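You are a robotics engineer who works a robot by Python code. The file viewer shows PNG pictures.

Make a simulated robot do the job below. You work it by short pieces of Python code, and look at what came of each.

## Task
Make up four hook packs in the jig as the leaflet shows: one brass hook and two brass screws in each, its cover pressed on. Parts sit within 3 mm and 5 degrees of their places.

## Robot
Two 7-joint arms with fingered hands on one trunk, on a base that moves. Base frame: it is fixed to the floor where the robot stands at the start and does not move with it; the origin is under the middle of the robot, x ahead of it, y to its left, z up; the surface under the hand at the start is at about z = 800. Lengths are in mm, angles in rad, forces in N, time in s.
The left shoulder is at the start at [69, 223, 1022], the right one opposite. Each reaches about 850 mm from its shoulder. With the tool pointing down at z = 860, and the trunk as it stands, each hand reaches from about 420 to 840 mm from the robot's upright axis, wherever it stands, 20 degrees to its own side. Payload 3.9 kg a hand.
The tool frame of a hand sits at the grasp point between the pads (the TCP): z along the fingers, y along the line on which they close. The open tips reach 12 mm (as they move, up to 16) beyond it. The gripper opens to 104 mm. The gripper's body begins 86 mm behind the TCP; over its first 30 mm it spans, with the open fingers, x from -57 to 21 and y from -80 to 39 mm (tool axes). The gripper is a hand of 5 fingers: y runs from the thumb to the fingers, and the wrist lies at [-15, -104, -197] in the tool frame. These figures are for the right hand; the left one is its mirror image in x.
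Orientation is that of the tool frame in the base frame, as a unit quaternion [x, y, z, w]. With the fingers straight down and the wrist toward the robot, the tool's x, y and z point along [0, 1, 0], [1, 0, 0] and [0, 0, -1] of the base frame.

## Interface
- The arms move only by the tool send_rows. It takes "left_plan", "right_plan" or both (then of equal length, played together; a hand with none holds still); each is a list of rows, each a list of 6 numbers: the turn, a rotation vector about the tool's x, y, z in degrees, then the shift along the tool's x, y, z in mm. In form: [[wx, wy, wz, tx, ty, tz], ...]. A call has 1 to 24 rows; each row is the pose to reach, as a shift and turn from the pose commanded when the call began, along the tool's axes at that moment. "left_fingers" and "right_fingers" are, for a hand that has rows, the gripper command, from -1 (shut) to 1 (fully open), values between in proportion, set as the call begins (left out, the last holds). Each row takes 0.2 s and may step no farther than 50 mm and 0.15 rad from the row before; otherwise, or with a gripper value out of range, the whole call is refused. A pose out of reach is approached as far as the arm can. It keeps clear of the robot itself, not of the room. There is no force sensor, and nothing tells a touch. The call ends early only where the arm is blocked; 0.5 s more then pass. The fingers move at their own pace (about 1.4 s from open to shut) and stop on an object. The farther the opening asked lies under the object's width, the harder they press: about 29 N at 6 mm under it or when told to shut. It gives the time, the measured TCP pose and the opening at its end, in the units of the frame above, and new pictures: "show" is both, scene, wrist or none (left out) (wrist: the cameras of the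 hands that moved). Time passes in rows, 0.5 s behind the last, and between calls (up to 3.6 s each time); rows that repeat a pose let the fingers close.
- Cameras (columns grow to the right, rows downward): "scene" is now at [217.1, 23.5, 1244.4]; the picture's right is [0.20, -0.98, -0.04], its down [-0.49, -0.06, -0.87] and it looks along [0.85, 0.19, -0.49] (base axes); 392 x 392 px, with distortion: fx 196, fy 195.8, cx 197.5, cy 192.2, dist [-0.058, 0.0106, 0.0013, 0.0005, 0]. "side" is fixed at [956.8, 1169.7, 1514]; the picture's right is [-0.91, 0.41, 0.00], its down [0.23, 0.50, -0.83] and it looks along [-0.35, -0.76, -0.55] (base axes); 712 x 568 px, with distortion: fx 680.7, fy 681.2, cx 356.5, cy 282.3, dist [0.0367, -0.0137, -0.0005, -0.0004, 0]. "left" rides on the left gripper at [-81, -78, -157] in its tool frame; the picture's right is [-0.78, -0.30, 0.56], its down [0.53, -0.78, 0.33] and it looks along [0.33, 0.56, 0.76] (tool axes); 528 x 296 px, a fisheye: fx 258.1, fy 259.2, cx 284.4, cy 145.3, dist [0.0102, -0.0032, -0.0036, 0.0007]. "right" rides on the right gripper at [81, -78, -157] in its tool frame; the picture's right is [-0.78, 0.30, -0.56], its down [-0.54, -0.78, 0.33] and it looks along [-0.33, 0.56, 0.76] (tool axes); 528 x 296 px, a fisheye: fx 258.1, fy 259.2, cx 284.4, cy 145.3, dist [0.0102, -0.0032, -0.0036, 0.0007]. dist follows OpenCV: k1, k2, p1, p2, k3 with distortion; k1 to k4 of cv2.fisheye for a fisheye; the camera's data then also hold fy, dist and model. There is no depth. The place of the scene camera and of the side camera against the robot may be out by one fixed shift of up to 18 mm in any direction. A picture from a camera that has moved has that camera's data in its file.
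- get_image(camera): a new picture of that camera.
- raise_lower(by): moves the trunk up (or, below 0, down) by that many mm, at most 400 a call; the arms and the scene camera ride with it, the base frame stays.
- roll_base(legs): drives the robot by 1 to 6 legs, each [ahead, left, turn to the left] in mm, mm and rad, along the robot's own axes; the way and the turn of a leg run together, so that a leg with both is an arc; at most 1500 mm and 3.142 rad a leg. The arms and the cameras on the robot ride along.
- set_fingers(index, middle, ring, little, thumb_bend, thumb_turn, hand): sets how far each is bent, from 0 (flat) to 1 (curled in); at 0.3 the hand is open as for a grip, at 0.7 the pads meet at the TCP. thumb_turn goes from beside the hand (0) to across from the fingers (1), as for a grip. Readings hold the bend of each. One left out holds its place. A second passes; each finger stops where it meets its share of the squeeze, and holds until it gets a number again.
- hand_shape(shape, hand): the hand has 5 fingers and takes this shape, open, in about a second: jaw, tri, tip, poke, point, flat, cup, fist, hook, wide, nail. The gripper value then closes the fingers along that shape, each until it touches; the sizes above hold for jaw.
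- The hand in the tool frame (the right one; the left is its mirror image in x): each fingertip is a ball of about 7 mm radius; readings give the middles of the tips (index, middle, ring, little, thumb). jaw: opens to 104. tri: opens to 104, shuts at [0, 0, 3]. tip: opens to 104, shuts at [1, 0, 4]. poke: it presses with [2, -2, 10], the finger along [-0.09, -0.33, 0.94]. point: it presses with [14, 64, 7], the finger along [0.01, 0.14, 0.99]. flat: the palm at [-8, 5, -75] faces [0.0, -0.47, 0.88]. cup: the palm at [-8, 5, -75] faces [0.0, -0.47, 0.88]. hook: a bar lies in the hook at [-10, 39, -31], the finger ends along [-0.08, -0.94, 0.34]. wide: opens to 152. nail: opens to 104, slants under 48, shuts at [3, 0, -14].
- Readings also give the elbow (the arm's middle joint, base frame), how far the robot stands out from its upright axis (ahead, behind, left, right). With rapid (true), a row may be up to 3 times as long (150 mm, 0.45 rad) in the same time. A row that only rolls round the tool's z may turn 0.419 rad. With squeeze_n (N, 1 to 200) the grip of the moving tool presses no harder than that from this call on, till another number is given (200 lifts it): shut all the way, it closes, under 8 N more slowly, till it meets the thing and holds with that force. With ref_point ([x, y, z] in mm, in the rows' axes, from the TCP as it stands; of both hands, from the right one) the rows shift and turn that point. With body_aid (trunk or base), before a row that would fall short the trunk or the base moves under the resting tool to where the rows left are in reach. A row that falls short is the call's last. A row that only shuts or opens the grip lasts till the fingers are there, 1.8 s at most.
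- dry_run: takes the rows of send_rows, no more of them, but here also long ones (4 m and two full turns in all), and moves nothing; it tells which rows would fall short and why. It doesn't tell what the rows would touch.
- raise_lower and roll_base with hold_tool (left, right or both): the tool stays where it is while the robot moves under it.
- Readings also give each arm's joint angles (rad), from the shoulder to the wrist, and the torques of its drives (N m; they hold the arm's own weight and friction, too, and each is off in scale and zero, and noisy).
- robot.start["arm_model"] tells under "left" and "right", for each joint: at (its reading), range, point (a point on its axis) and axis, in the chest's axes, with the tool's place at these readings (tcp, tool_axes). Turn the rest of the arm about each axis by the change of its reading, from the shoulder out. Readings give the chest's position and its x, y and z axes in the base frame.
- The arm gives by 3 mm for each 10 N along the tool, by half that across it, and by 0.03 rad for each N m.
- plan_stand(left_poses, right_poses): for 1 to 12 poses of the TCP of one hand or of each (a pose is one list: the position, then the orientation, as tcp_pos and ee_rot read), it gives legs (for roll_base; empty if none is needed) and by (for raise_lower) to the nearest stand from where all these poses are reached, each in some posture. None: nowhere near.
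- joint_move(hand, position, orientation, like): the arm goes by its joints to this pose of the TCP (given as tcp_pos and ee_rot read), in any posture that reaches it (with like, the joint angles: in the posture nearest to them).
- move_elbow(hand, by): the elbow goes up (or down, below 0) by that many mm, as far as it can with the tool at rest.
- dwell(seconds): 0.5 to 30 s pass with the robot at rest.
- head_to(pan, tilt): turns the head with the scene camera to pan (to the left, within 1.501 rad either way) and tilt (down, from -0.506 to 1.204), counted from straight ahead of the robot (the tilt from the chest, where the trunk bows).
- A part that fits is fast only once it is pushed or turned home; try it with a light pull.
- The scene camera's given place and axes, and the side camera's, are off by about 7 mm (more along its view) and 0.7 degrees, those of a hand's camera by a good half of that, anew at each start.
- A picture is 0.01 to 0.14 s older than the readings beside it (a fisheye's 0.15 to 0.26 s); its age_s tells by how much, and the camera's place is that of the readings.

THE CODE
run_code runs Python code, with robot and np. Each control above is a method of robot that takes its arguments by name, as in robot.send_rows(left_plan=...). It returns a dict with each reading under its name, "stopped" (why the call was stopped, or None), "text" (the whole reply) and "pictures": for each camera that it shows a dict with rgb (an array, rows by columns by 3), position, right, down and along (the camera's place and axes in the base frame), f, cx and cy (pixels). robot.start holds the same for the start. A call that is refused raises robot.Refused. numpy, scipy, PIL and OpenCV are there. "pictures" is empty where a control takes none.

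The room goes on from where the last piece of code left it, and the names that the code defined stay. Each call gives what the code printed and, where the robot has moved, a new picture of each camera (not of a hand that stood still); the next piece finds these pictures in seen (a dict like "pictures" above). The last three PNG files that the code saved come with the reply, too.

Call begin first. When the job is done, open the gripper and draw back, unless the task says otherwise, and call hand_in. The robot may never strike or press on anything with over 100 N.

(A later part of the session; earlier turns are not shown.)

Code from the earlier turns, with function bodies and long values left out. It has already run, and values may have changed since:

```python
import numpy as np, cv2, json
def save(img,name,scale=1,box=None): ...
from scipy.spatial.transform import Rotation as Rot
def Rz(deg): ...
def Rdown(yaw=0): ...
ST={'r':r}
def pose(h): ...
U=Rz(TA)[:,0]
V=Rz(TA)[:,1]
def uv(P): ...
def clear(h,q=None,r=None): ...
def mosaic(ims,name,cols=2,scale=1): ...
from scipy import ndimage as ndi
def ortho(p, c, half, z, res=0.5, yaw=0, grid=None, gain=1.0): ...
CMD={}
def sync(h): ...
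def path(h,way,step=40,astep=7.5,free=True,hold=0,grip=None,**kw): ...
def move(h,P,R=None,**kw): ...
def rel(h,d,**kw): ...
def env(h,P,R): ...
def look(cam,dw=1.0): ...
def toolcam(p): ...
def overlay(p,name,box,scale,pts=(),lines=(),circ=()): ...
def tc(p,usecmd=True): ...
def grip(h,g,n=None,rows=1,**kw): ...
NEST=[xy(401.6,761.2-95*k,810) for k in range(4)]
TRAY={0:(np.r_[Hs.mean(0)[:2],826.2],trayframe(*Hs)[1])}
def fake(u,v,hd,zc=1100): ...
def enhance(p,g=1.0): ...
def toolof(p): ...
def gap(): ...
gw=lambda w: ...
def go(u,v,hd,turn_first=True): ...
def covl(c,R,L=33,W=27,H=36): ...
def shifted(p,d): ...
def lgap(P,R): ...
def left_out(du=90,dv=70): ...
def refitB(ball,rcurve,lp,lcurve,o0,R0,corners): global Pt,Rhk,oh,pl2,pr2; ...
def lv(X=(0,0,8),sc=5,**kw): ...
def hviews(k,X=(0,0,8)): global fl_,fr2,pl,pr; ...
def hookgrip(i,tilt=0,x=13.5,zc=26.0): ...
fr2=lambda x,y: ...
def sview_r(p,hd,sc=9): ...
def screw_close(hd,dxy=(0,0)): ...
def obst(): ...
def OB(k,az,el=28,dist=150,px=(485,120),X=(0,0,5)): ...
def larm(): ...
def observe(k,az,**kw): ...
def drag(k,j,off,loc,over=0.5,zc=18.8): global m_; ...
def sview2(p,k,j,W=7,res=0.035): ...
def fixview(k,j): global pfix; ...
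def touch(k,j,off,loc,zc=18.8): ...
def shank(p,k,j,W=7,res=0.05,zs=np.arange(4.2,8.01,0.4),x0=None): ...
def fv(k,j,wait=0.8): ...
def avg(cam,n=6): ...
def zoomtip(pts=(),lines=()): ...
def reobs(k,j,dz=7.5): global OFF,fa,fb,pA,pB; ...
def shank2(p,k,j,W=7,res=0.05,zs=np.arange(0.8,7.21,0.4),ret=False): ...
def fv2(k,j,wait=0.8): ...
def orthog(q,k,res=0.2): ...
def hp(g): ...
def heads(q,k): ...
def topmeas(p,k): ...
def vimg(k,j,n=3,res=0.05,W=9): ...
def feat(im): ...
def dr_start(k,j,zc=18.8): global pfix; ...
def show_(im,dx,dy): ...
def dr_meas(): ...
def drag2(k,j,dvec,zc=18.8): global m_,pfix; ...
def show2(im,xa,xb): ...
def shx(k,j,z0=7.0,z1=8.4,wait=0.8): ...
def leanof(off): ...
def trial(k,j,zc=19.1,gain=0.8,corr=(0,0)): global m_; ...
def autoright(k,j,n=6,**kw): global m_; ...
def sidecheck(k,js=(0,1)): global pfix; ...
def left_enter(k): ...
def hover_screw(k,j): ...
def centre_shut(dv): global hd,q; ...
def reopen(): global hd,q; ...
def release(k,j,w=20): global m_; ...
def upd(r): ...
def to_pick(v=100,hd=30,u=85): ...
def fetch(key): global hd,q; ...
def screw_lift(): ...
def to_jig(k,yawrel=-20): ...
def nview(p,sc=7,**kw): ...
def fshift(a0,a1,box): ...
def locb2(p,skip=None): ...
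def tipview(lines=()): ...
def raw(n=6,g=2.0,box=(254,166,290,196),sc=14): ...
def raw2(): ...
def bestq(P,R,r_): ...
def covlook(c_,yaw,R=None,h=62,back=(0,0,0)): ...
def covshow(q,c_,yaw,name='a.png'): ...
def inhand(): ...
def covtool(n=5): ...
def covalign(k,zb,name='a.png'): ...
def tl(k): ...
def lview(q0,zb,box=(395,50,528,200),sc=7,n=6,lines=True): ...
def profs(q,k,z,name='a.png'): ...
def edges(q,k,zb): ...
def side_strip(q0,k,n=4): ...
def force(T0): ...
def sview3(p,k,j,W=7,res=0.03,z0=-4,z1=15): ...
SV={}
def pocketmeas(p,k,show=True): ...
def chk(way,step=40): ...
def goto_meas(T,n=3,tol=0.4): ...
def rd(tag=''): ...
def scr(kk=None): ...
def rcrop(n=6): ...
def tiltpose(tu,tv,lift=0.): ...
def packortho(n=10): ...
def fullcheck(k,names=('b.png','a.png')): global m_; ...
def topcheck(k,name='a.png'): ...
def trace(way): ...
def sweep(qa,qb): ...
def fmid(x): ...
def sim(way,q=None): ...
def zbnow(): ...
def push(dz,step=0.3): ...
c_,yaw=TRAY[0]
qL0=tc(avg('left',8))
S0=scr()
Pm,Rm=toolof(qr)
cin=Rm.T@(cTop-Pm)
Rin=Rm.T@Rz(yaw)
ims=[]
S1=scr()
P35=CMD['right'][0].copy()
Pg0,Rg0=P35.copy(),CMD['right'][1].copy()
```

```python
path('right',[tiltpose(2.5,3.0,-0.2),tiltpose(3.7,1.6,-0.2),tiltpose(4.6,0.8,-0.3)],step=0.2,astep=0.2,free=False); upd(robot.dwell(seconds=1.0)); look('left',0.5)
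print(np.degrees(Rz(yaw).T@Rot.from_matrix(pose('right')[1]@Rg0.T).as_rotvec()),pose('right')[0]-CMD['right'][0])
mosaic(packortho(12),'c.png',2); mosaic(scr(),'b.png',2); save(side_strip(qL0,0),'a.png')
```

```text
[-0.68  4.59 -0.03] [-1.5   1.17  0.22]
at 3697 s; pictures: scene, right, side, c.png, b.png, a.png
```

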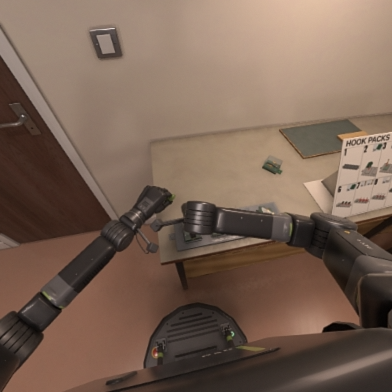

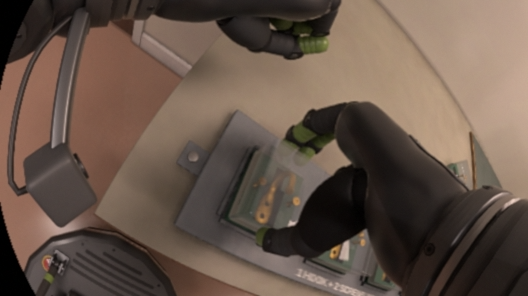

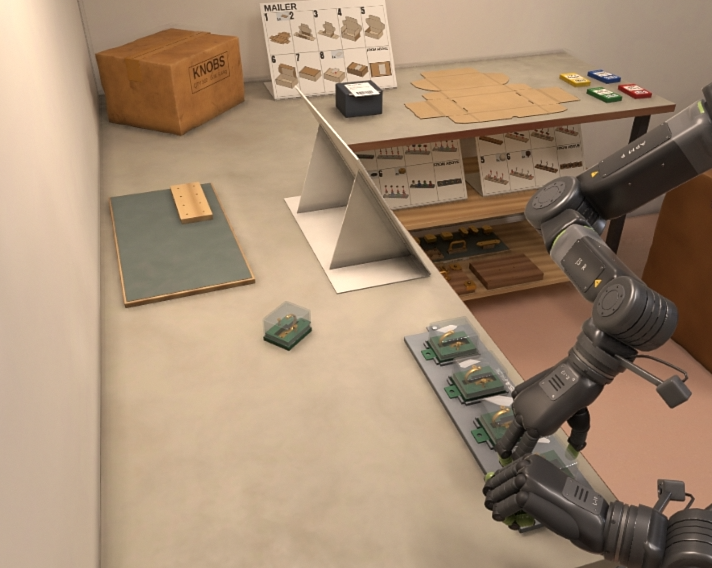

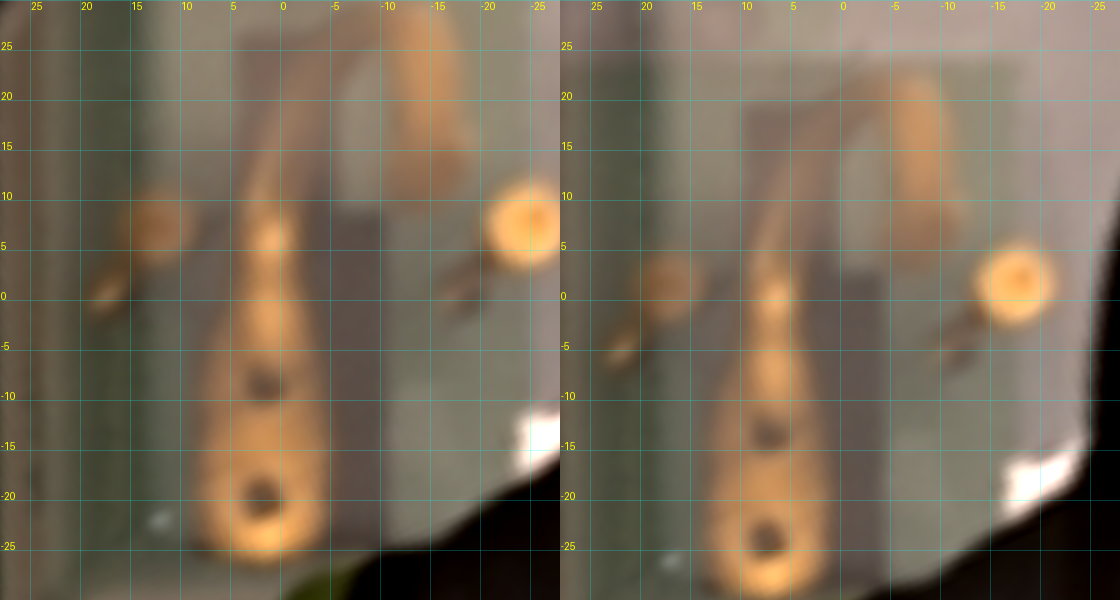

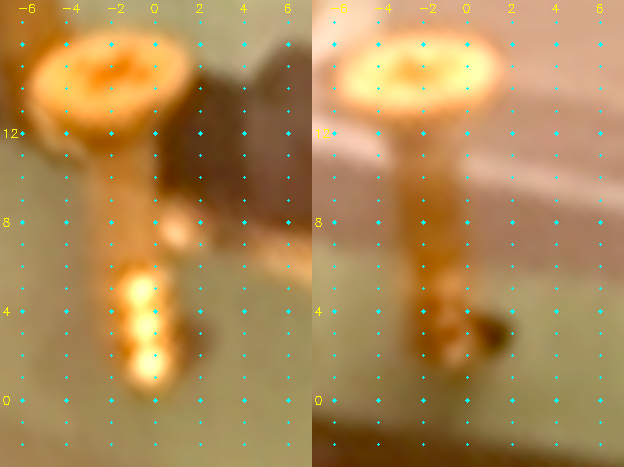

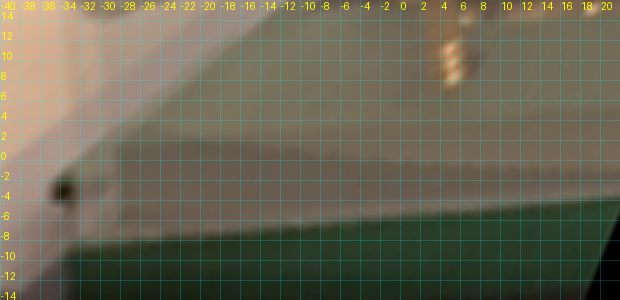

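```python
path('right',[tiltpose(2.0,1.2,-0.3),tiltpose(0.9,0.9,-0.4),tiltpose(0.1,0.1,-0.6)],step=0.2,astep=0.17,free=False); upd(robot.dwell(seconds=0.5)); look('left',0.5)
print(np.degrees(Rz(yaw).T@Rot.from_matrix(pose('right')[1]@Rg0.T).as_rotvec()),pose('right')[0]-CMD['right'][0],pose('right')[0]-Pm)
mosaic(packortho(12),'c.png',2); mosaic(S0+scr(),'b.png',4); save(side_strip(qL0,0),'a.png')
```

```text
[ 0.05  0.57 -0.02] [0.25 0.57 1.5 ] [ 0.5  -0.09 -0.03]
at 3704 s; pictures: scene, right, side, c.png, b.png, a.png
```

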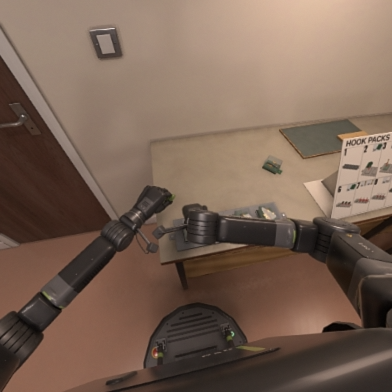

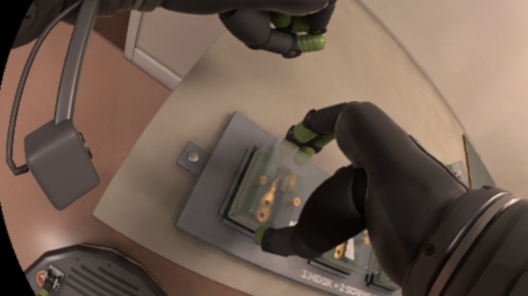

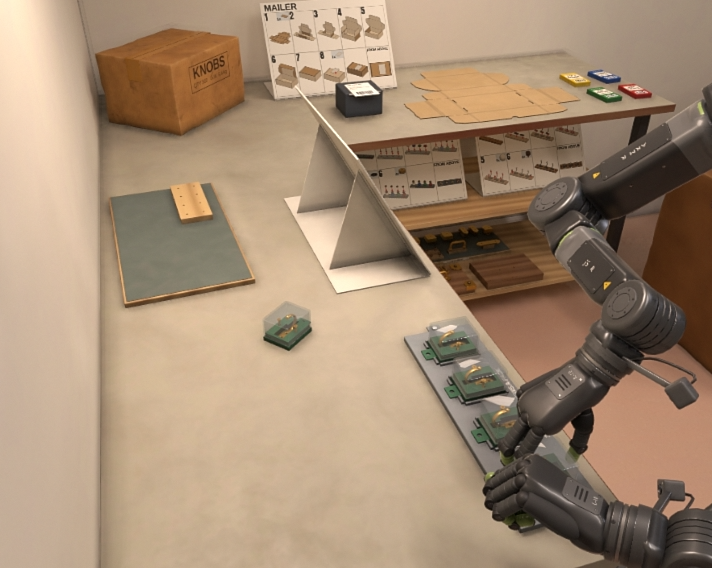

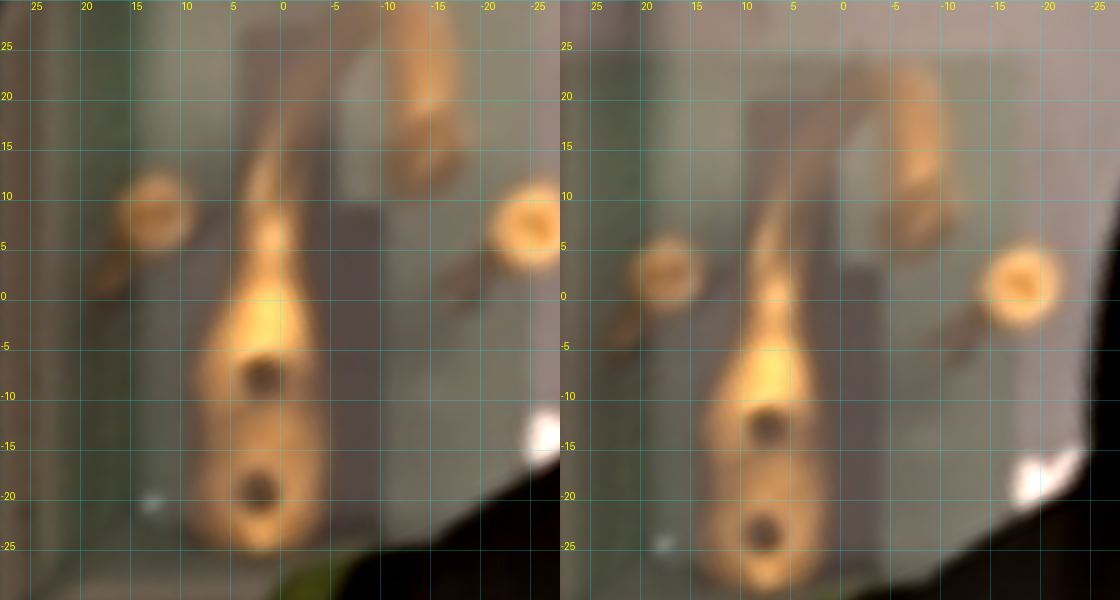

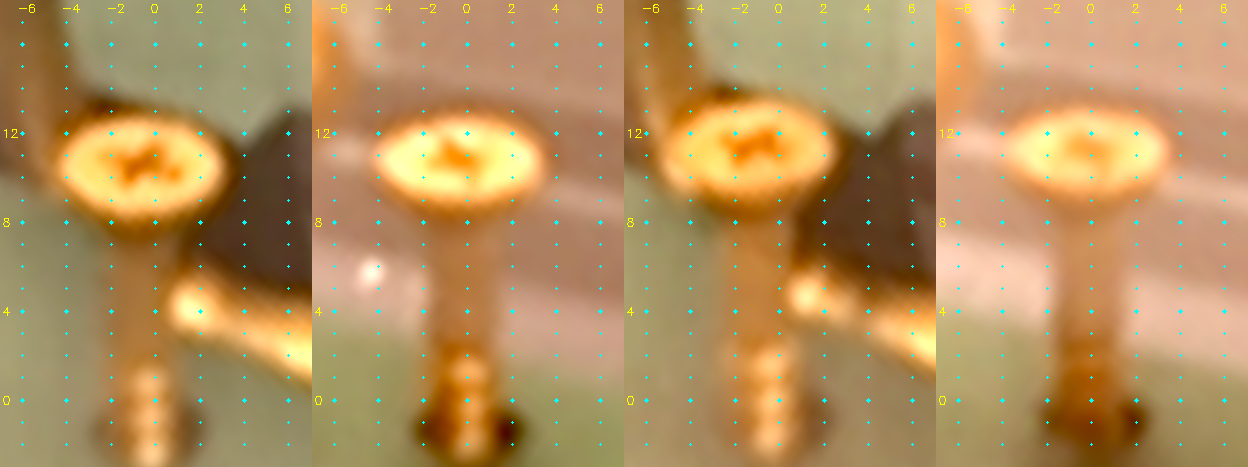

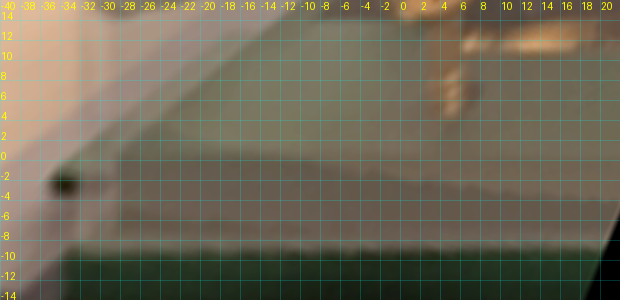

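```python
for n_ in (8,5,3,2,1): upd(robot.send_rows(right_plan=[[0.]*6]*3,squeeze_n=n_))
grip('right',gw(84),rows=6); st=[side_strip(qL0,0)]
rel('right',[0,0,42],step=5)
look('left',0.5); SV[(0,118)]=tc(avg('left',10))
observe(0,74); SV[(0,74)]=tc(avg('left',10))
mosaic([sview3(SV[(0,az)],0,j_,z1=16,z0=-4) for j_ in (0,1) for az in (118,74)],'b.png',4)
left_out(du=40,dv=90); print(pose('left')[0],ST['r']['left_joint angles']); assert pose('left')[0][2]>970
q,pT0=topcheck(0); mosaic(st,'c.png',1)
```

```text
obs 74 gap 33 arm 137 tclear 161
path gap 46 lclear 87 table 58
gap 108 tclear 318 lclear 190
[ 665.9  737.2 1000.7] [1.419, 0.379, -1.958, 0.913, 0.346, 1.011, 0.932]
pocket far 6.82 near -26.99 left 9.86 right -10.26 heads [[1.37, 0.91, 7.64], [0.67, 0.91, 6.99]] cam uv [  1.6   0.2 222.1]
at 3722 s; pictures: scene, right, left, side, b.png, a.png, c.png
```

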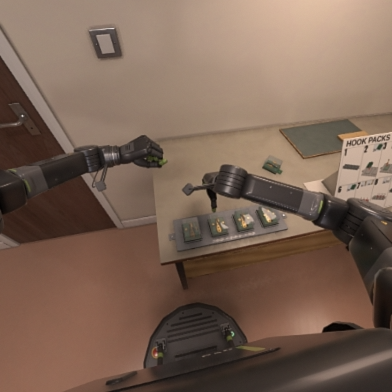

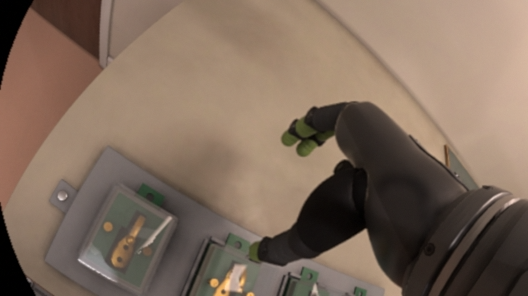

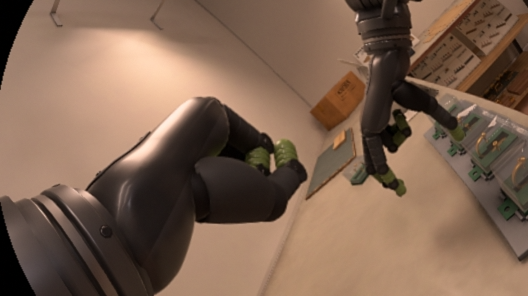

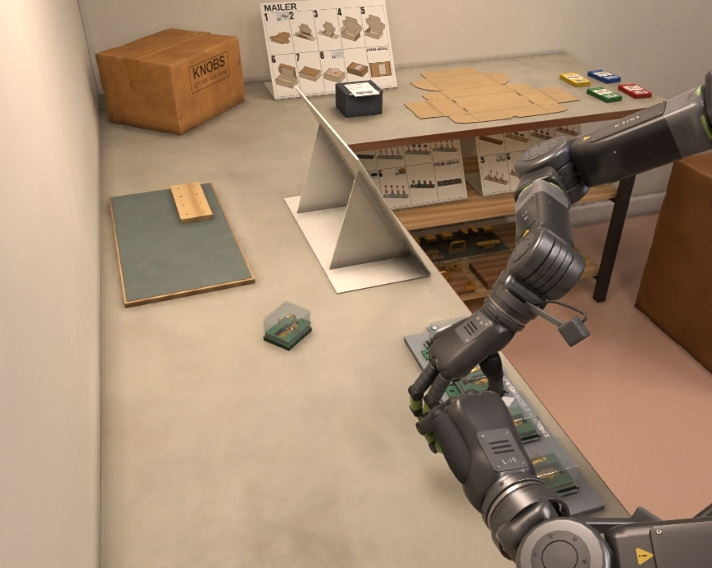

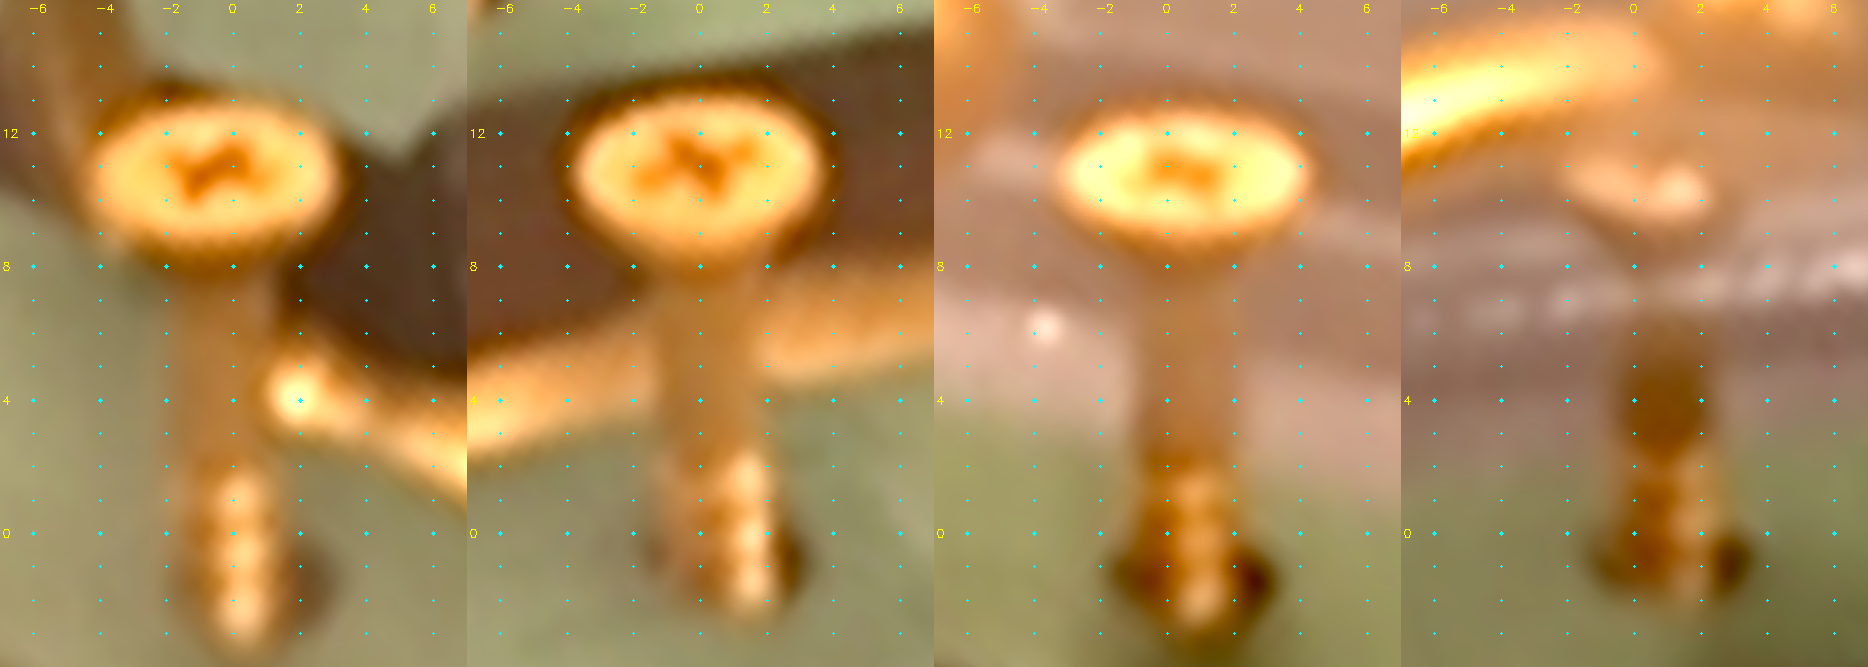

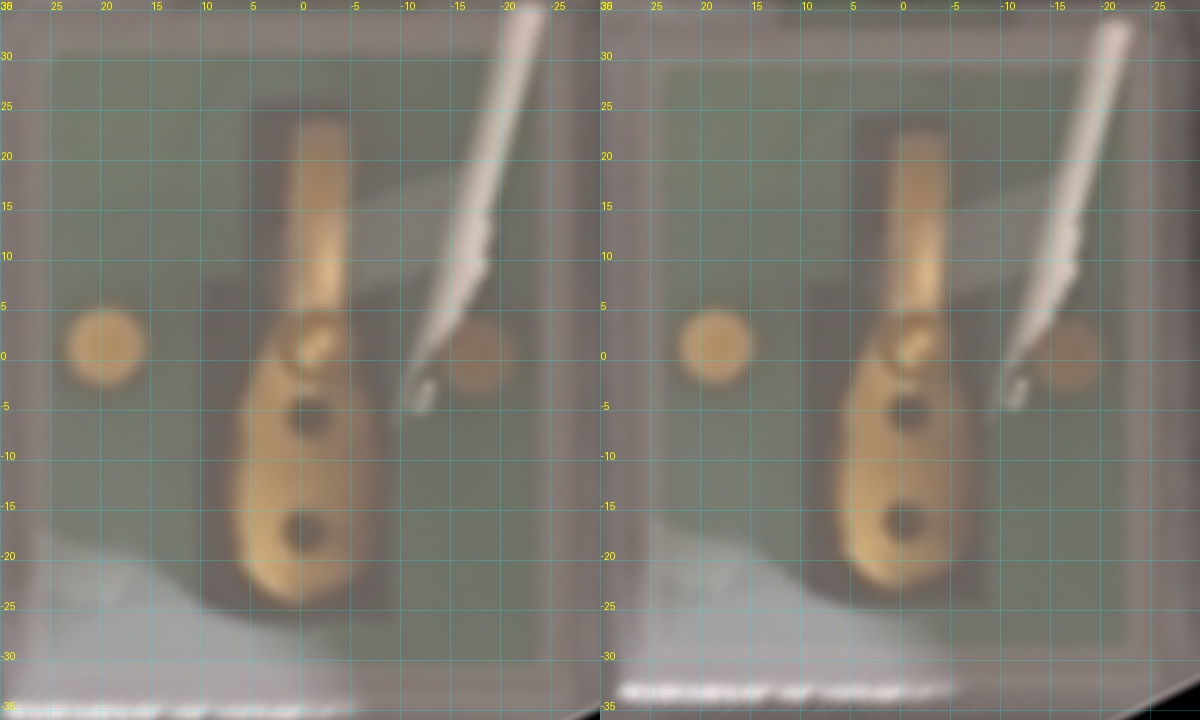

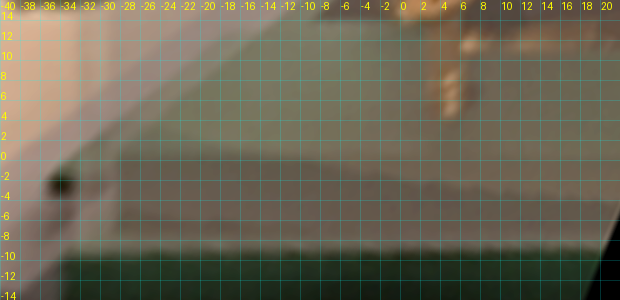

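```python
P,R=CMD['right']; move('right',P+[0,0,90],R,step=20)
sync('left'); P118,R118=OB(0,118); path('left',[(P118+V*120+U*20+[0,0,200],R118)],step=20,astep=5); print(pose('left')[0],ST['r']['left_joint angles'])
x_,y_,h_=ST['r']['robot x, y, heading']; u0,v0=uv([x_,y_]); zc=ST['r']['chest position'][2]; qq=ST['r']['right_joint angles']; v1=uv(NEST[2])[1]+60
cs=np.array([clear('right',qq,fake(0,v0+(v1-v0)*f_,0,zc)) for f_ in np.linspace(0,1,8)]); print('drive clearance',cs.min(0),ST['r']['right_elbow'],env('right',CMD['right'][0]+V*(v1-v0),CMD['right'][1]))
assert cs.min()>100
go(0,v1,0); k=2; c_,yaw=TRAY[2]
print(clear('right'),ST['r']['right_elbow'],gap())
q,pT2=topcheck(2)
```

```text
[ 652.8  870.5 1074.6] [0.956, 1.0, -1.14, 1.916, 0.55, -0.115, 0.49]
drive clearance [243. 216. 220.] [283.6, 371.6, 1099.0] [168. 363. 159.]
[250. 223. 222.] [253.9, 189.5, 1097.4] 169.01474617999096
pocket far 8.57 near -25.85 left 10.81 right -9.09 heads [[0.83, -1.36, 8.34], [0.57, 1.91, 7.74]] cam uv [ -1.6  -1.  222.5]
at 3732 s; pictures: scene, right, left, side, a.png
```

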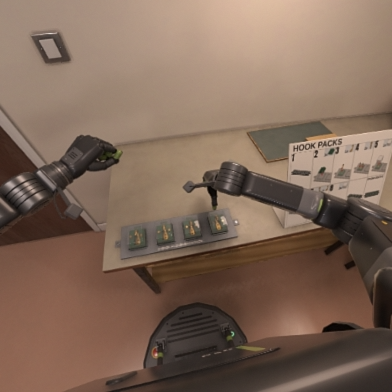

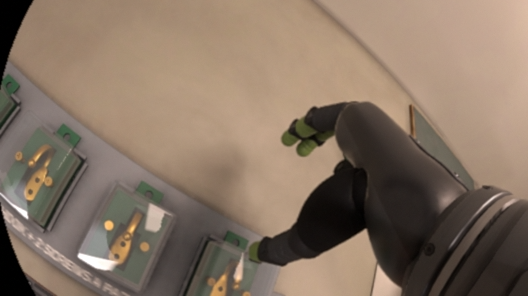

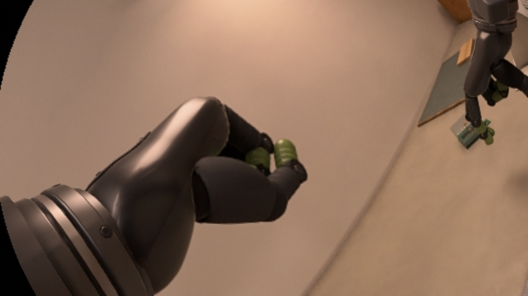

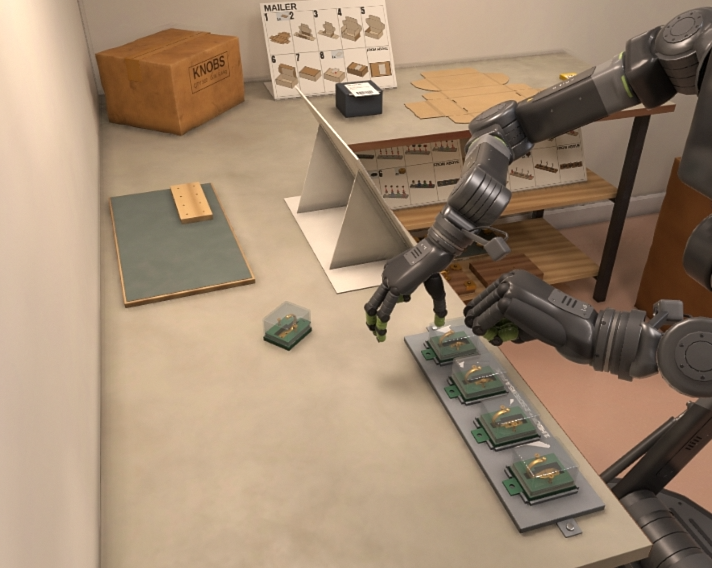

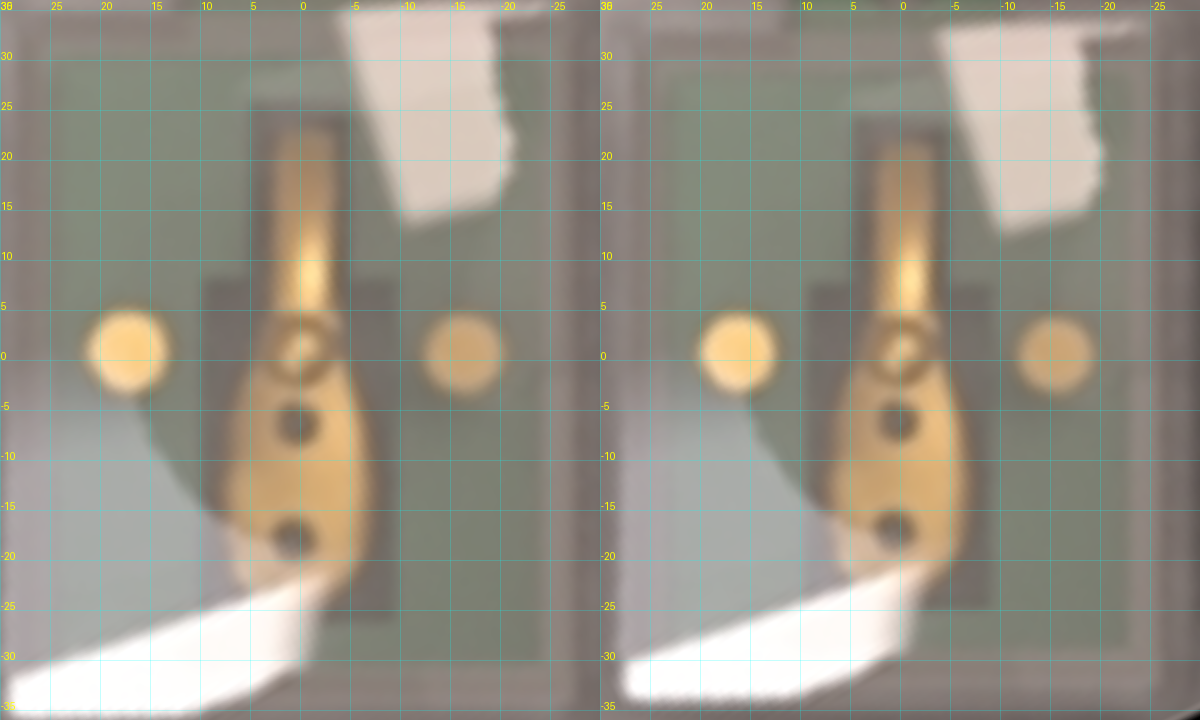

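```python
offT=(pT2['position']-q['position']); print('offT',offT)
def packcam(n=12):
    q=toolcam(avg('right',n)); M=Rz(yaw)@Rin.T; o=dict(q)
    o['position']=c_+[0,0,27.8]+M@(q['position']-cin)
    for a_ in ('right','down','along'): o[a_]=M@q[a_]
    return o
def packheads(n=12):
    p=packcam(n); res=0.1
    im=ortho(p,c_,(36,30),c_[2],res,yaw).astype(float); us=36-np.arange(im.shape[0])*res; vs=30-np.arange(im.shape[1])*res; y=im[:,:,1]-0.6*im[:,:,0]
    def edge(ur,vr,ax):
        mu=(us>=ur[0])&(us<=ur[1]); mv=(vs>=vr[0])&(vs<=vr[1]); s_=y[mu][:,mv]; x,yy=(vs[mv],s_.mean(0)) if ax=='v' else (us[mu],s_.mean(1))
        g=np.abs(np.gradient(ndi.gaussian_filter1d(yy,3),x)); w=np.clip(g-0.5*g.max(),0,None); return float((w*x).sum()/w.sum())
    du=edge((4.5,11.5),(-8.5,-6.5),'u')-8; dv=edge((-12,4),(-13,-7),'v')+9.9
    h_=heads(shifted(p,-(Rz(yaw)@np.array([du,dv,0]))),k); print('shift %.2f %.2f'%(du,dv),'heads',np.round(h_[:,:3],2).tolist()); return h_[:,:2]
Rg=Rdown(yaw); cTop=c_+offT+[0,0,27.8]; T=cTop+[0,0,-10.5]+Rg@[0.6,0,0]
grip('right',gw(80),n=8)
path('right',[(T+[0,0,45],Rg)],step=15); goto_meas(T+[0,0,45],1)
left_enter(2); observe(2,118)
qL0=tc(avg('left',8)); S0=scr()
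rel('right',[0,0,-45],step=5)
for it in range(4):
    upd(robot.dwell(seconds=0.5)); e=pose('right')[0]-T; print('err',e)
    if np.abs(e).max()<0.9 or it==3: break
    rel('right',-e*0.5)
qr=tc(avg('right',6)); Pm,Rm=toolof(qr); cin=Rm.T@(cTop-Pm); Rin=Rm.T@Rz(yaw); print(cin)
H0=packheads()
mosaic([overlay(enhance(qr),None,(215,120,340,255),6,lines=covl(cTop,Rz(yaw),32.5,26)),side_strip(qL0,2)],'a.png',2); mosaic(packortho(),'c.png',2)
```

```text
offT [0.46 0.81 0.  ]
err [-0.89  1.08  0.7 ]
path gap 123 lclear 218 table 257
gap 170 tclear 352 lclear 243
left joints [1.339, 1.04, -1.557, 1.709, 0.651, 0.127, 0.564]
left elbow up 1041.8
obs 118 gap 43 arm 21 tclear 131
err [-0.99 -0.12  0.  ]
err [-0.89 -0.22  0.1 ]
[ -0.83   0.85 -10.49]
shift 0.51 -0.21 heads [[0.19, -3.18, 8.21], [0.38, 1.71, 7.14]]
at 3747 s; pictures: scene, right, left, side, a.png, c.png
```

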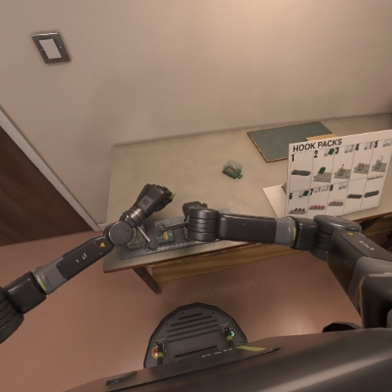

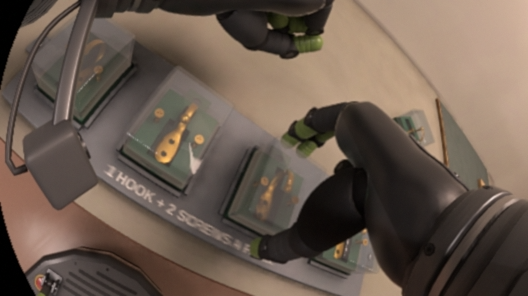

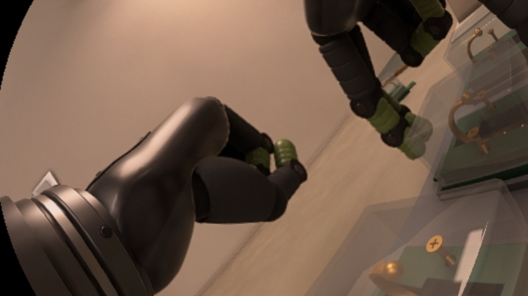

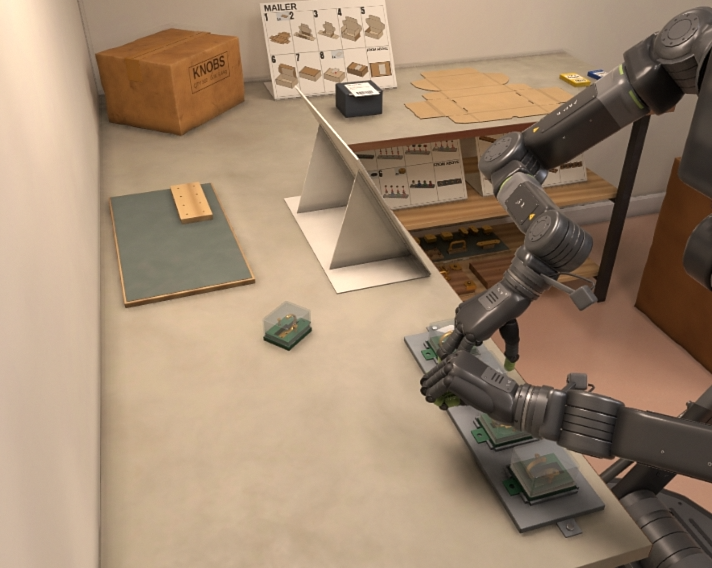

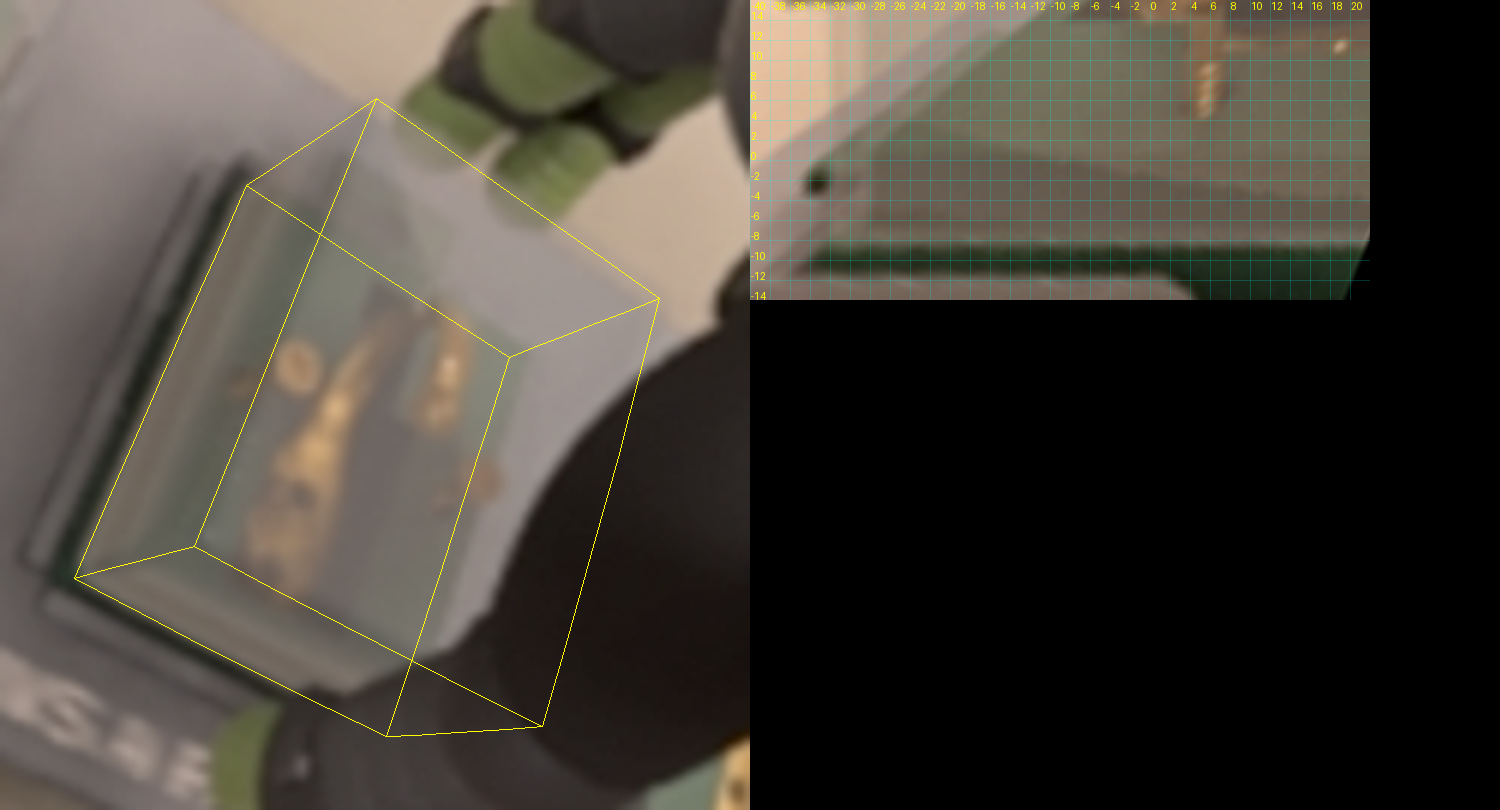

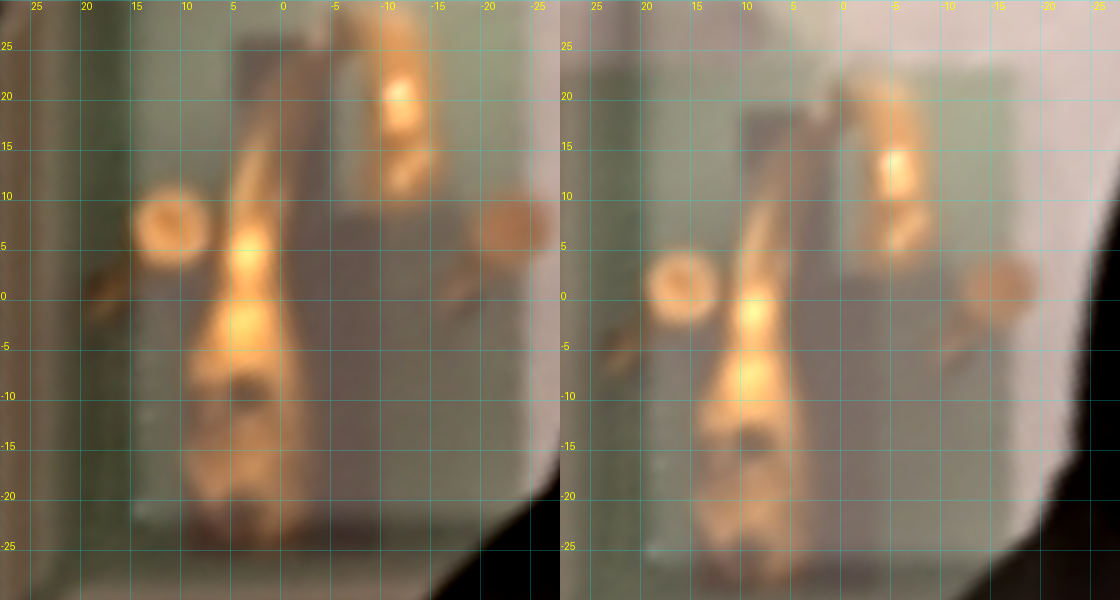

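```python
def headfit(p,zh=12.):
    res=0.1; im=ortho(p,c_,(9,27),c_[2]+zh,res,yaw).astype(float); br=ndi.gaussian_filter(im[:,:,0]-im[:,:,1]*0.55-im[:,:,2]*0.45,2); out=[]
    an=np.radians(np.arange(0,360,10)); g=np.arange(-3,3.01,0.1); CU,CV=np.meshgrid(g,g,indexing='ij')
    for s_ in (17.5,-17.5):
        def smp(r): return ndi.map_coordinates(br,[(9-(CU[...,None]+r*np.cos(an)))/res,(27-(s_+CV[...,None]+r*np.sin(an)))/res],order=1)
        d=smp(3.1)-smp(4.1); cap=np.percentile(d.reshape(-1,36).mean(1),99.9)*1.3; sc=np.clip(d,-0.2*cap,cap).mean(2)
        w=np.clip(sc-0.9*sc.max(),0,None); out.append(((w*CU).sum()/w.sum(),(w*CV).sum()/w.sum()))
    return np.array(out)
def packheads(n=12):
    p=packcam(n); res=0.1
    im=ortho(p,c_,(36,30),c_[2],res,yaw).astype(float); us=36-np.arange(im.shape[0])*res; vs=30-np.arange(im.shape[1])*res; y=im[:,:,1]-0.6*im[:,:,0]
    def edge(ur,vr,ax):
        mu=(us>=ur[0])&(us<=ur[1]); mv=(vs>=vr[0])&(vs<=vr[1]); s_=y[mu][:,mv]; x,yy=(vs[mv],s_.mean(0)) if ax=='v' else (us[mu],s_.mean(1))
        g=np.abs(np.gradient(ndi.gaussian_filter1d(yy,3),x)); w=np.clip(g-0.5*g.max(),0,None); return float((w*x).sum()/w.sum())
    du=edge((4.5,11.5),(-8.5,-6.5),'u')-8; dv=edge((-12,4),(-13,-7),'v')+9.9
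    h_=headfit(shifted(p,-(Rz(yaw)@np.array([du,dv,0])))); print('shift %.2f %.2f'%(du,dv),'heads',np.round(h_,2).tolist()); return h_
packheads()
for w_ in (76,72.6,69.2,65.8,62.4,59,55.6): grip('right',gw(w_),n=3,rows=3)
for n_ in (5,8,11): upd(robot.send_rows(right_plan=[[0.]*6]*3,squeeze_n=n_))
print(ST['r']['right_gripper_width']); look('right',0.5); packheads()
Pg0,Rg0=CMD['right'][0].copy(),CMD['right'][1].copy()
def tiltto(*tt,astep=0.2):
    path('right',[tiltpose(*t_) for t_ in tt],step=0.25,astep=astep,free=False); look('right',0.6)
    w=np.degrees(Rz(yaw).T@Rot.from_matrix(pose('right')[1]@Rg0.T).as_rotvec()); print('tilt u %.1f v %.1f'%(w[1],-w[0]),np.round(pose('right')[0]-CMD['right'][0],1),end=' '); return packheads()
tiltto((0.6,-3.0,-0.2)); tiltto((0.7,-4.7,-0.2))
mosaic(packortho(),'c.png',2); save(side_strip(qL0,2),'a.png')
```

```text
shift 0.32 -0.21 heads [[0.93, -1.24], [0.7, 1.8]]
60.8
shift 0.15 -0.45 heads [[0.48, -1.13], [0.2, 1.71]]
tilt u 0.7 v -2.7 [-0.7 -0.5  0.2] shift 0.05 -0.10 heads [[0.44, -1.19], [0.2, 1.74]]
tilt u 0.8 v -4.5 [-0.9 -0.1 -0.1] shift 0.13 -0.21 heads [[0.32, -1.27], [0.31, -0.73]]
at 3764 s; pictures: scene, right, side, c.png, a.png
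```

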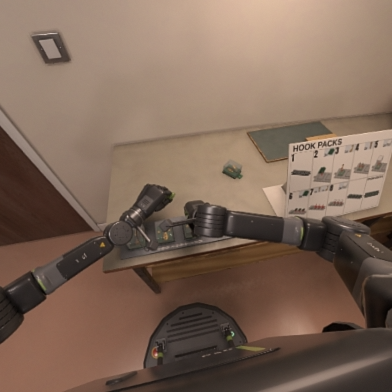

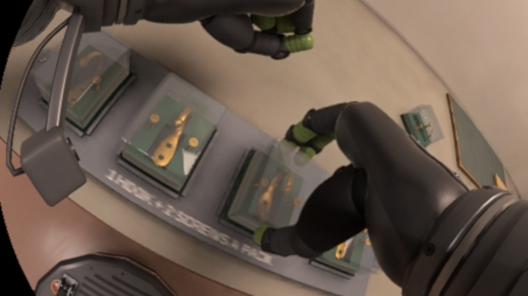

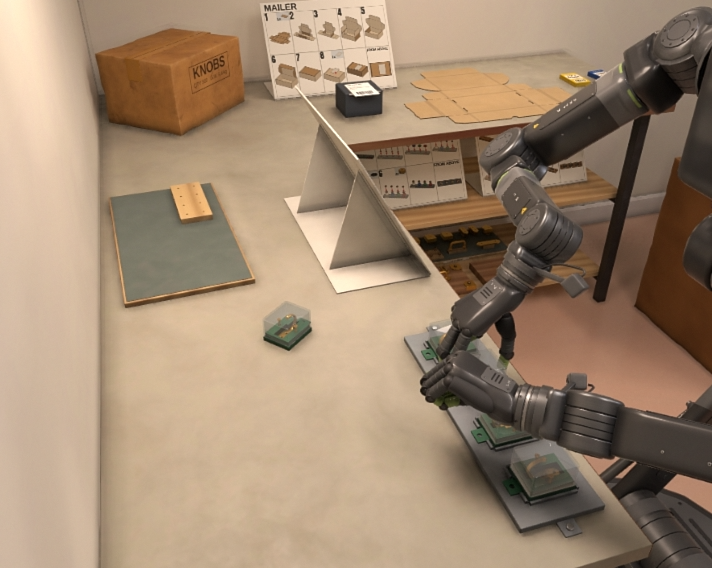

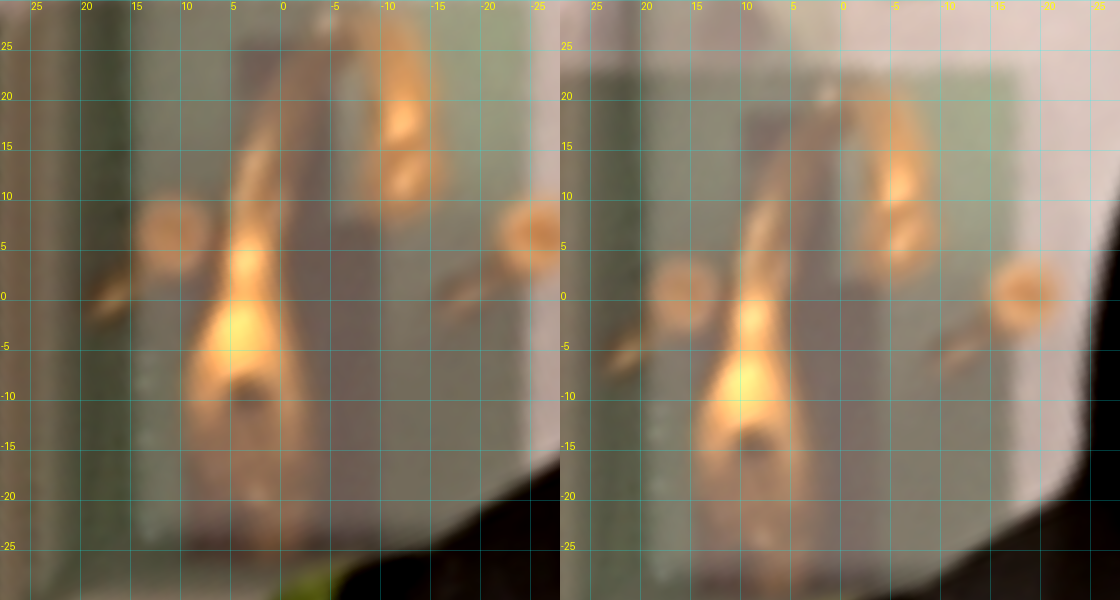

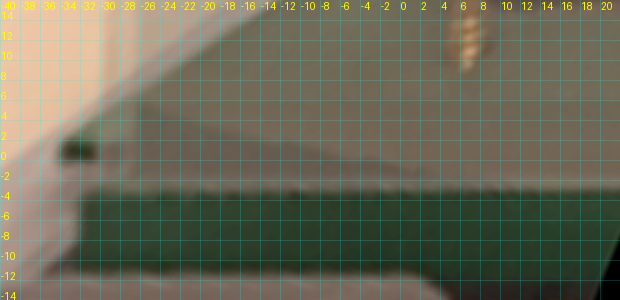

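```python
h_=tiltto((0.7,-2.0,-0.3),(0.5,-0.9,-0.4),(0.1,-0.1,-0.6),astep=0.17)
print(pose('right')[0]-Pm); look('left',0.5)
mosaic(packortho(),'c.png',2); save(side_strip(qL0,2),'a.png'); mosaic(S0+scr(),'b.png',4)
```

```text
tilt u 0.1 v 0.0 [-1.5 -0.8  0.6] shift -0.31 -0.44 heads [[0.93, -1.13], [0.53, -0.54]]
[-0.6  -0.75  0.29]
at 3771 s; pictures: scene, right, side, c.png, a.png, b.png
```

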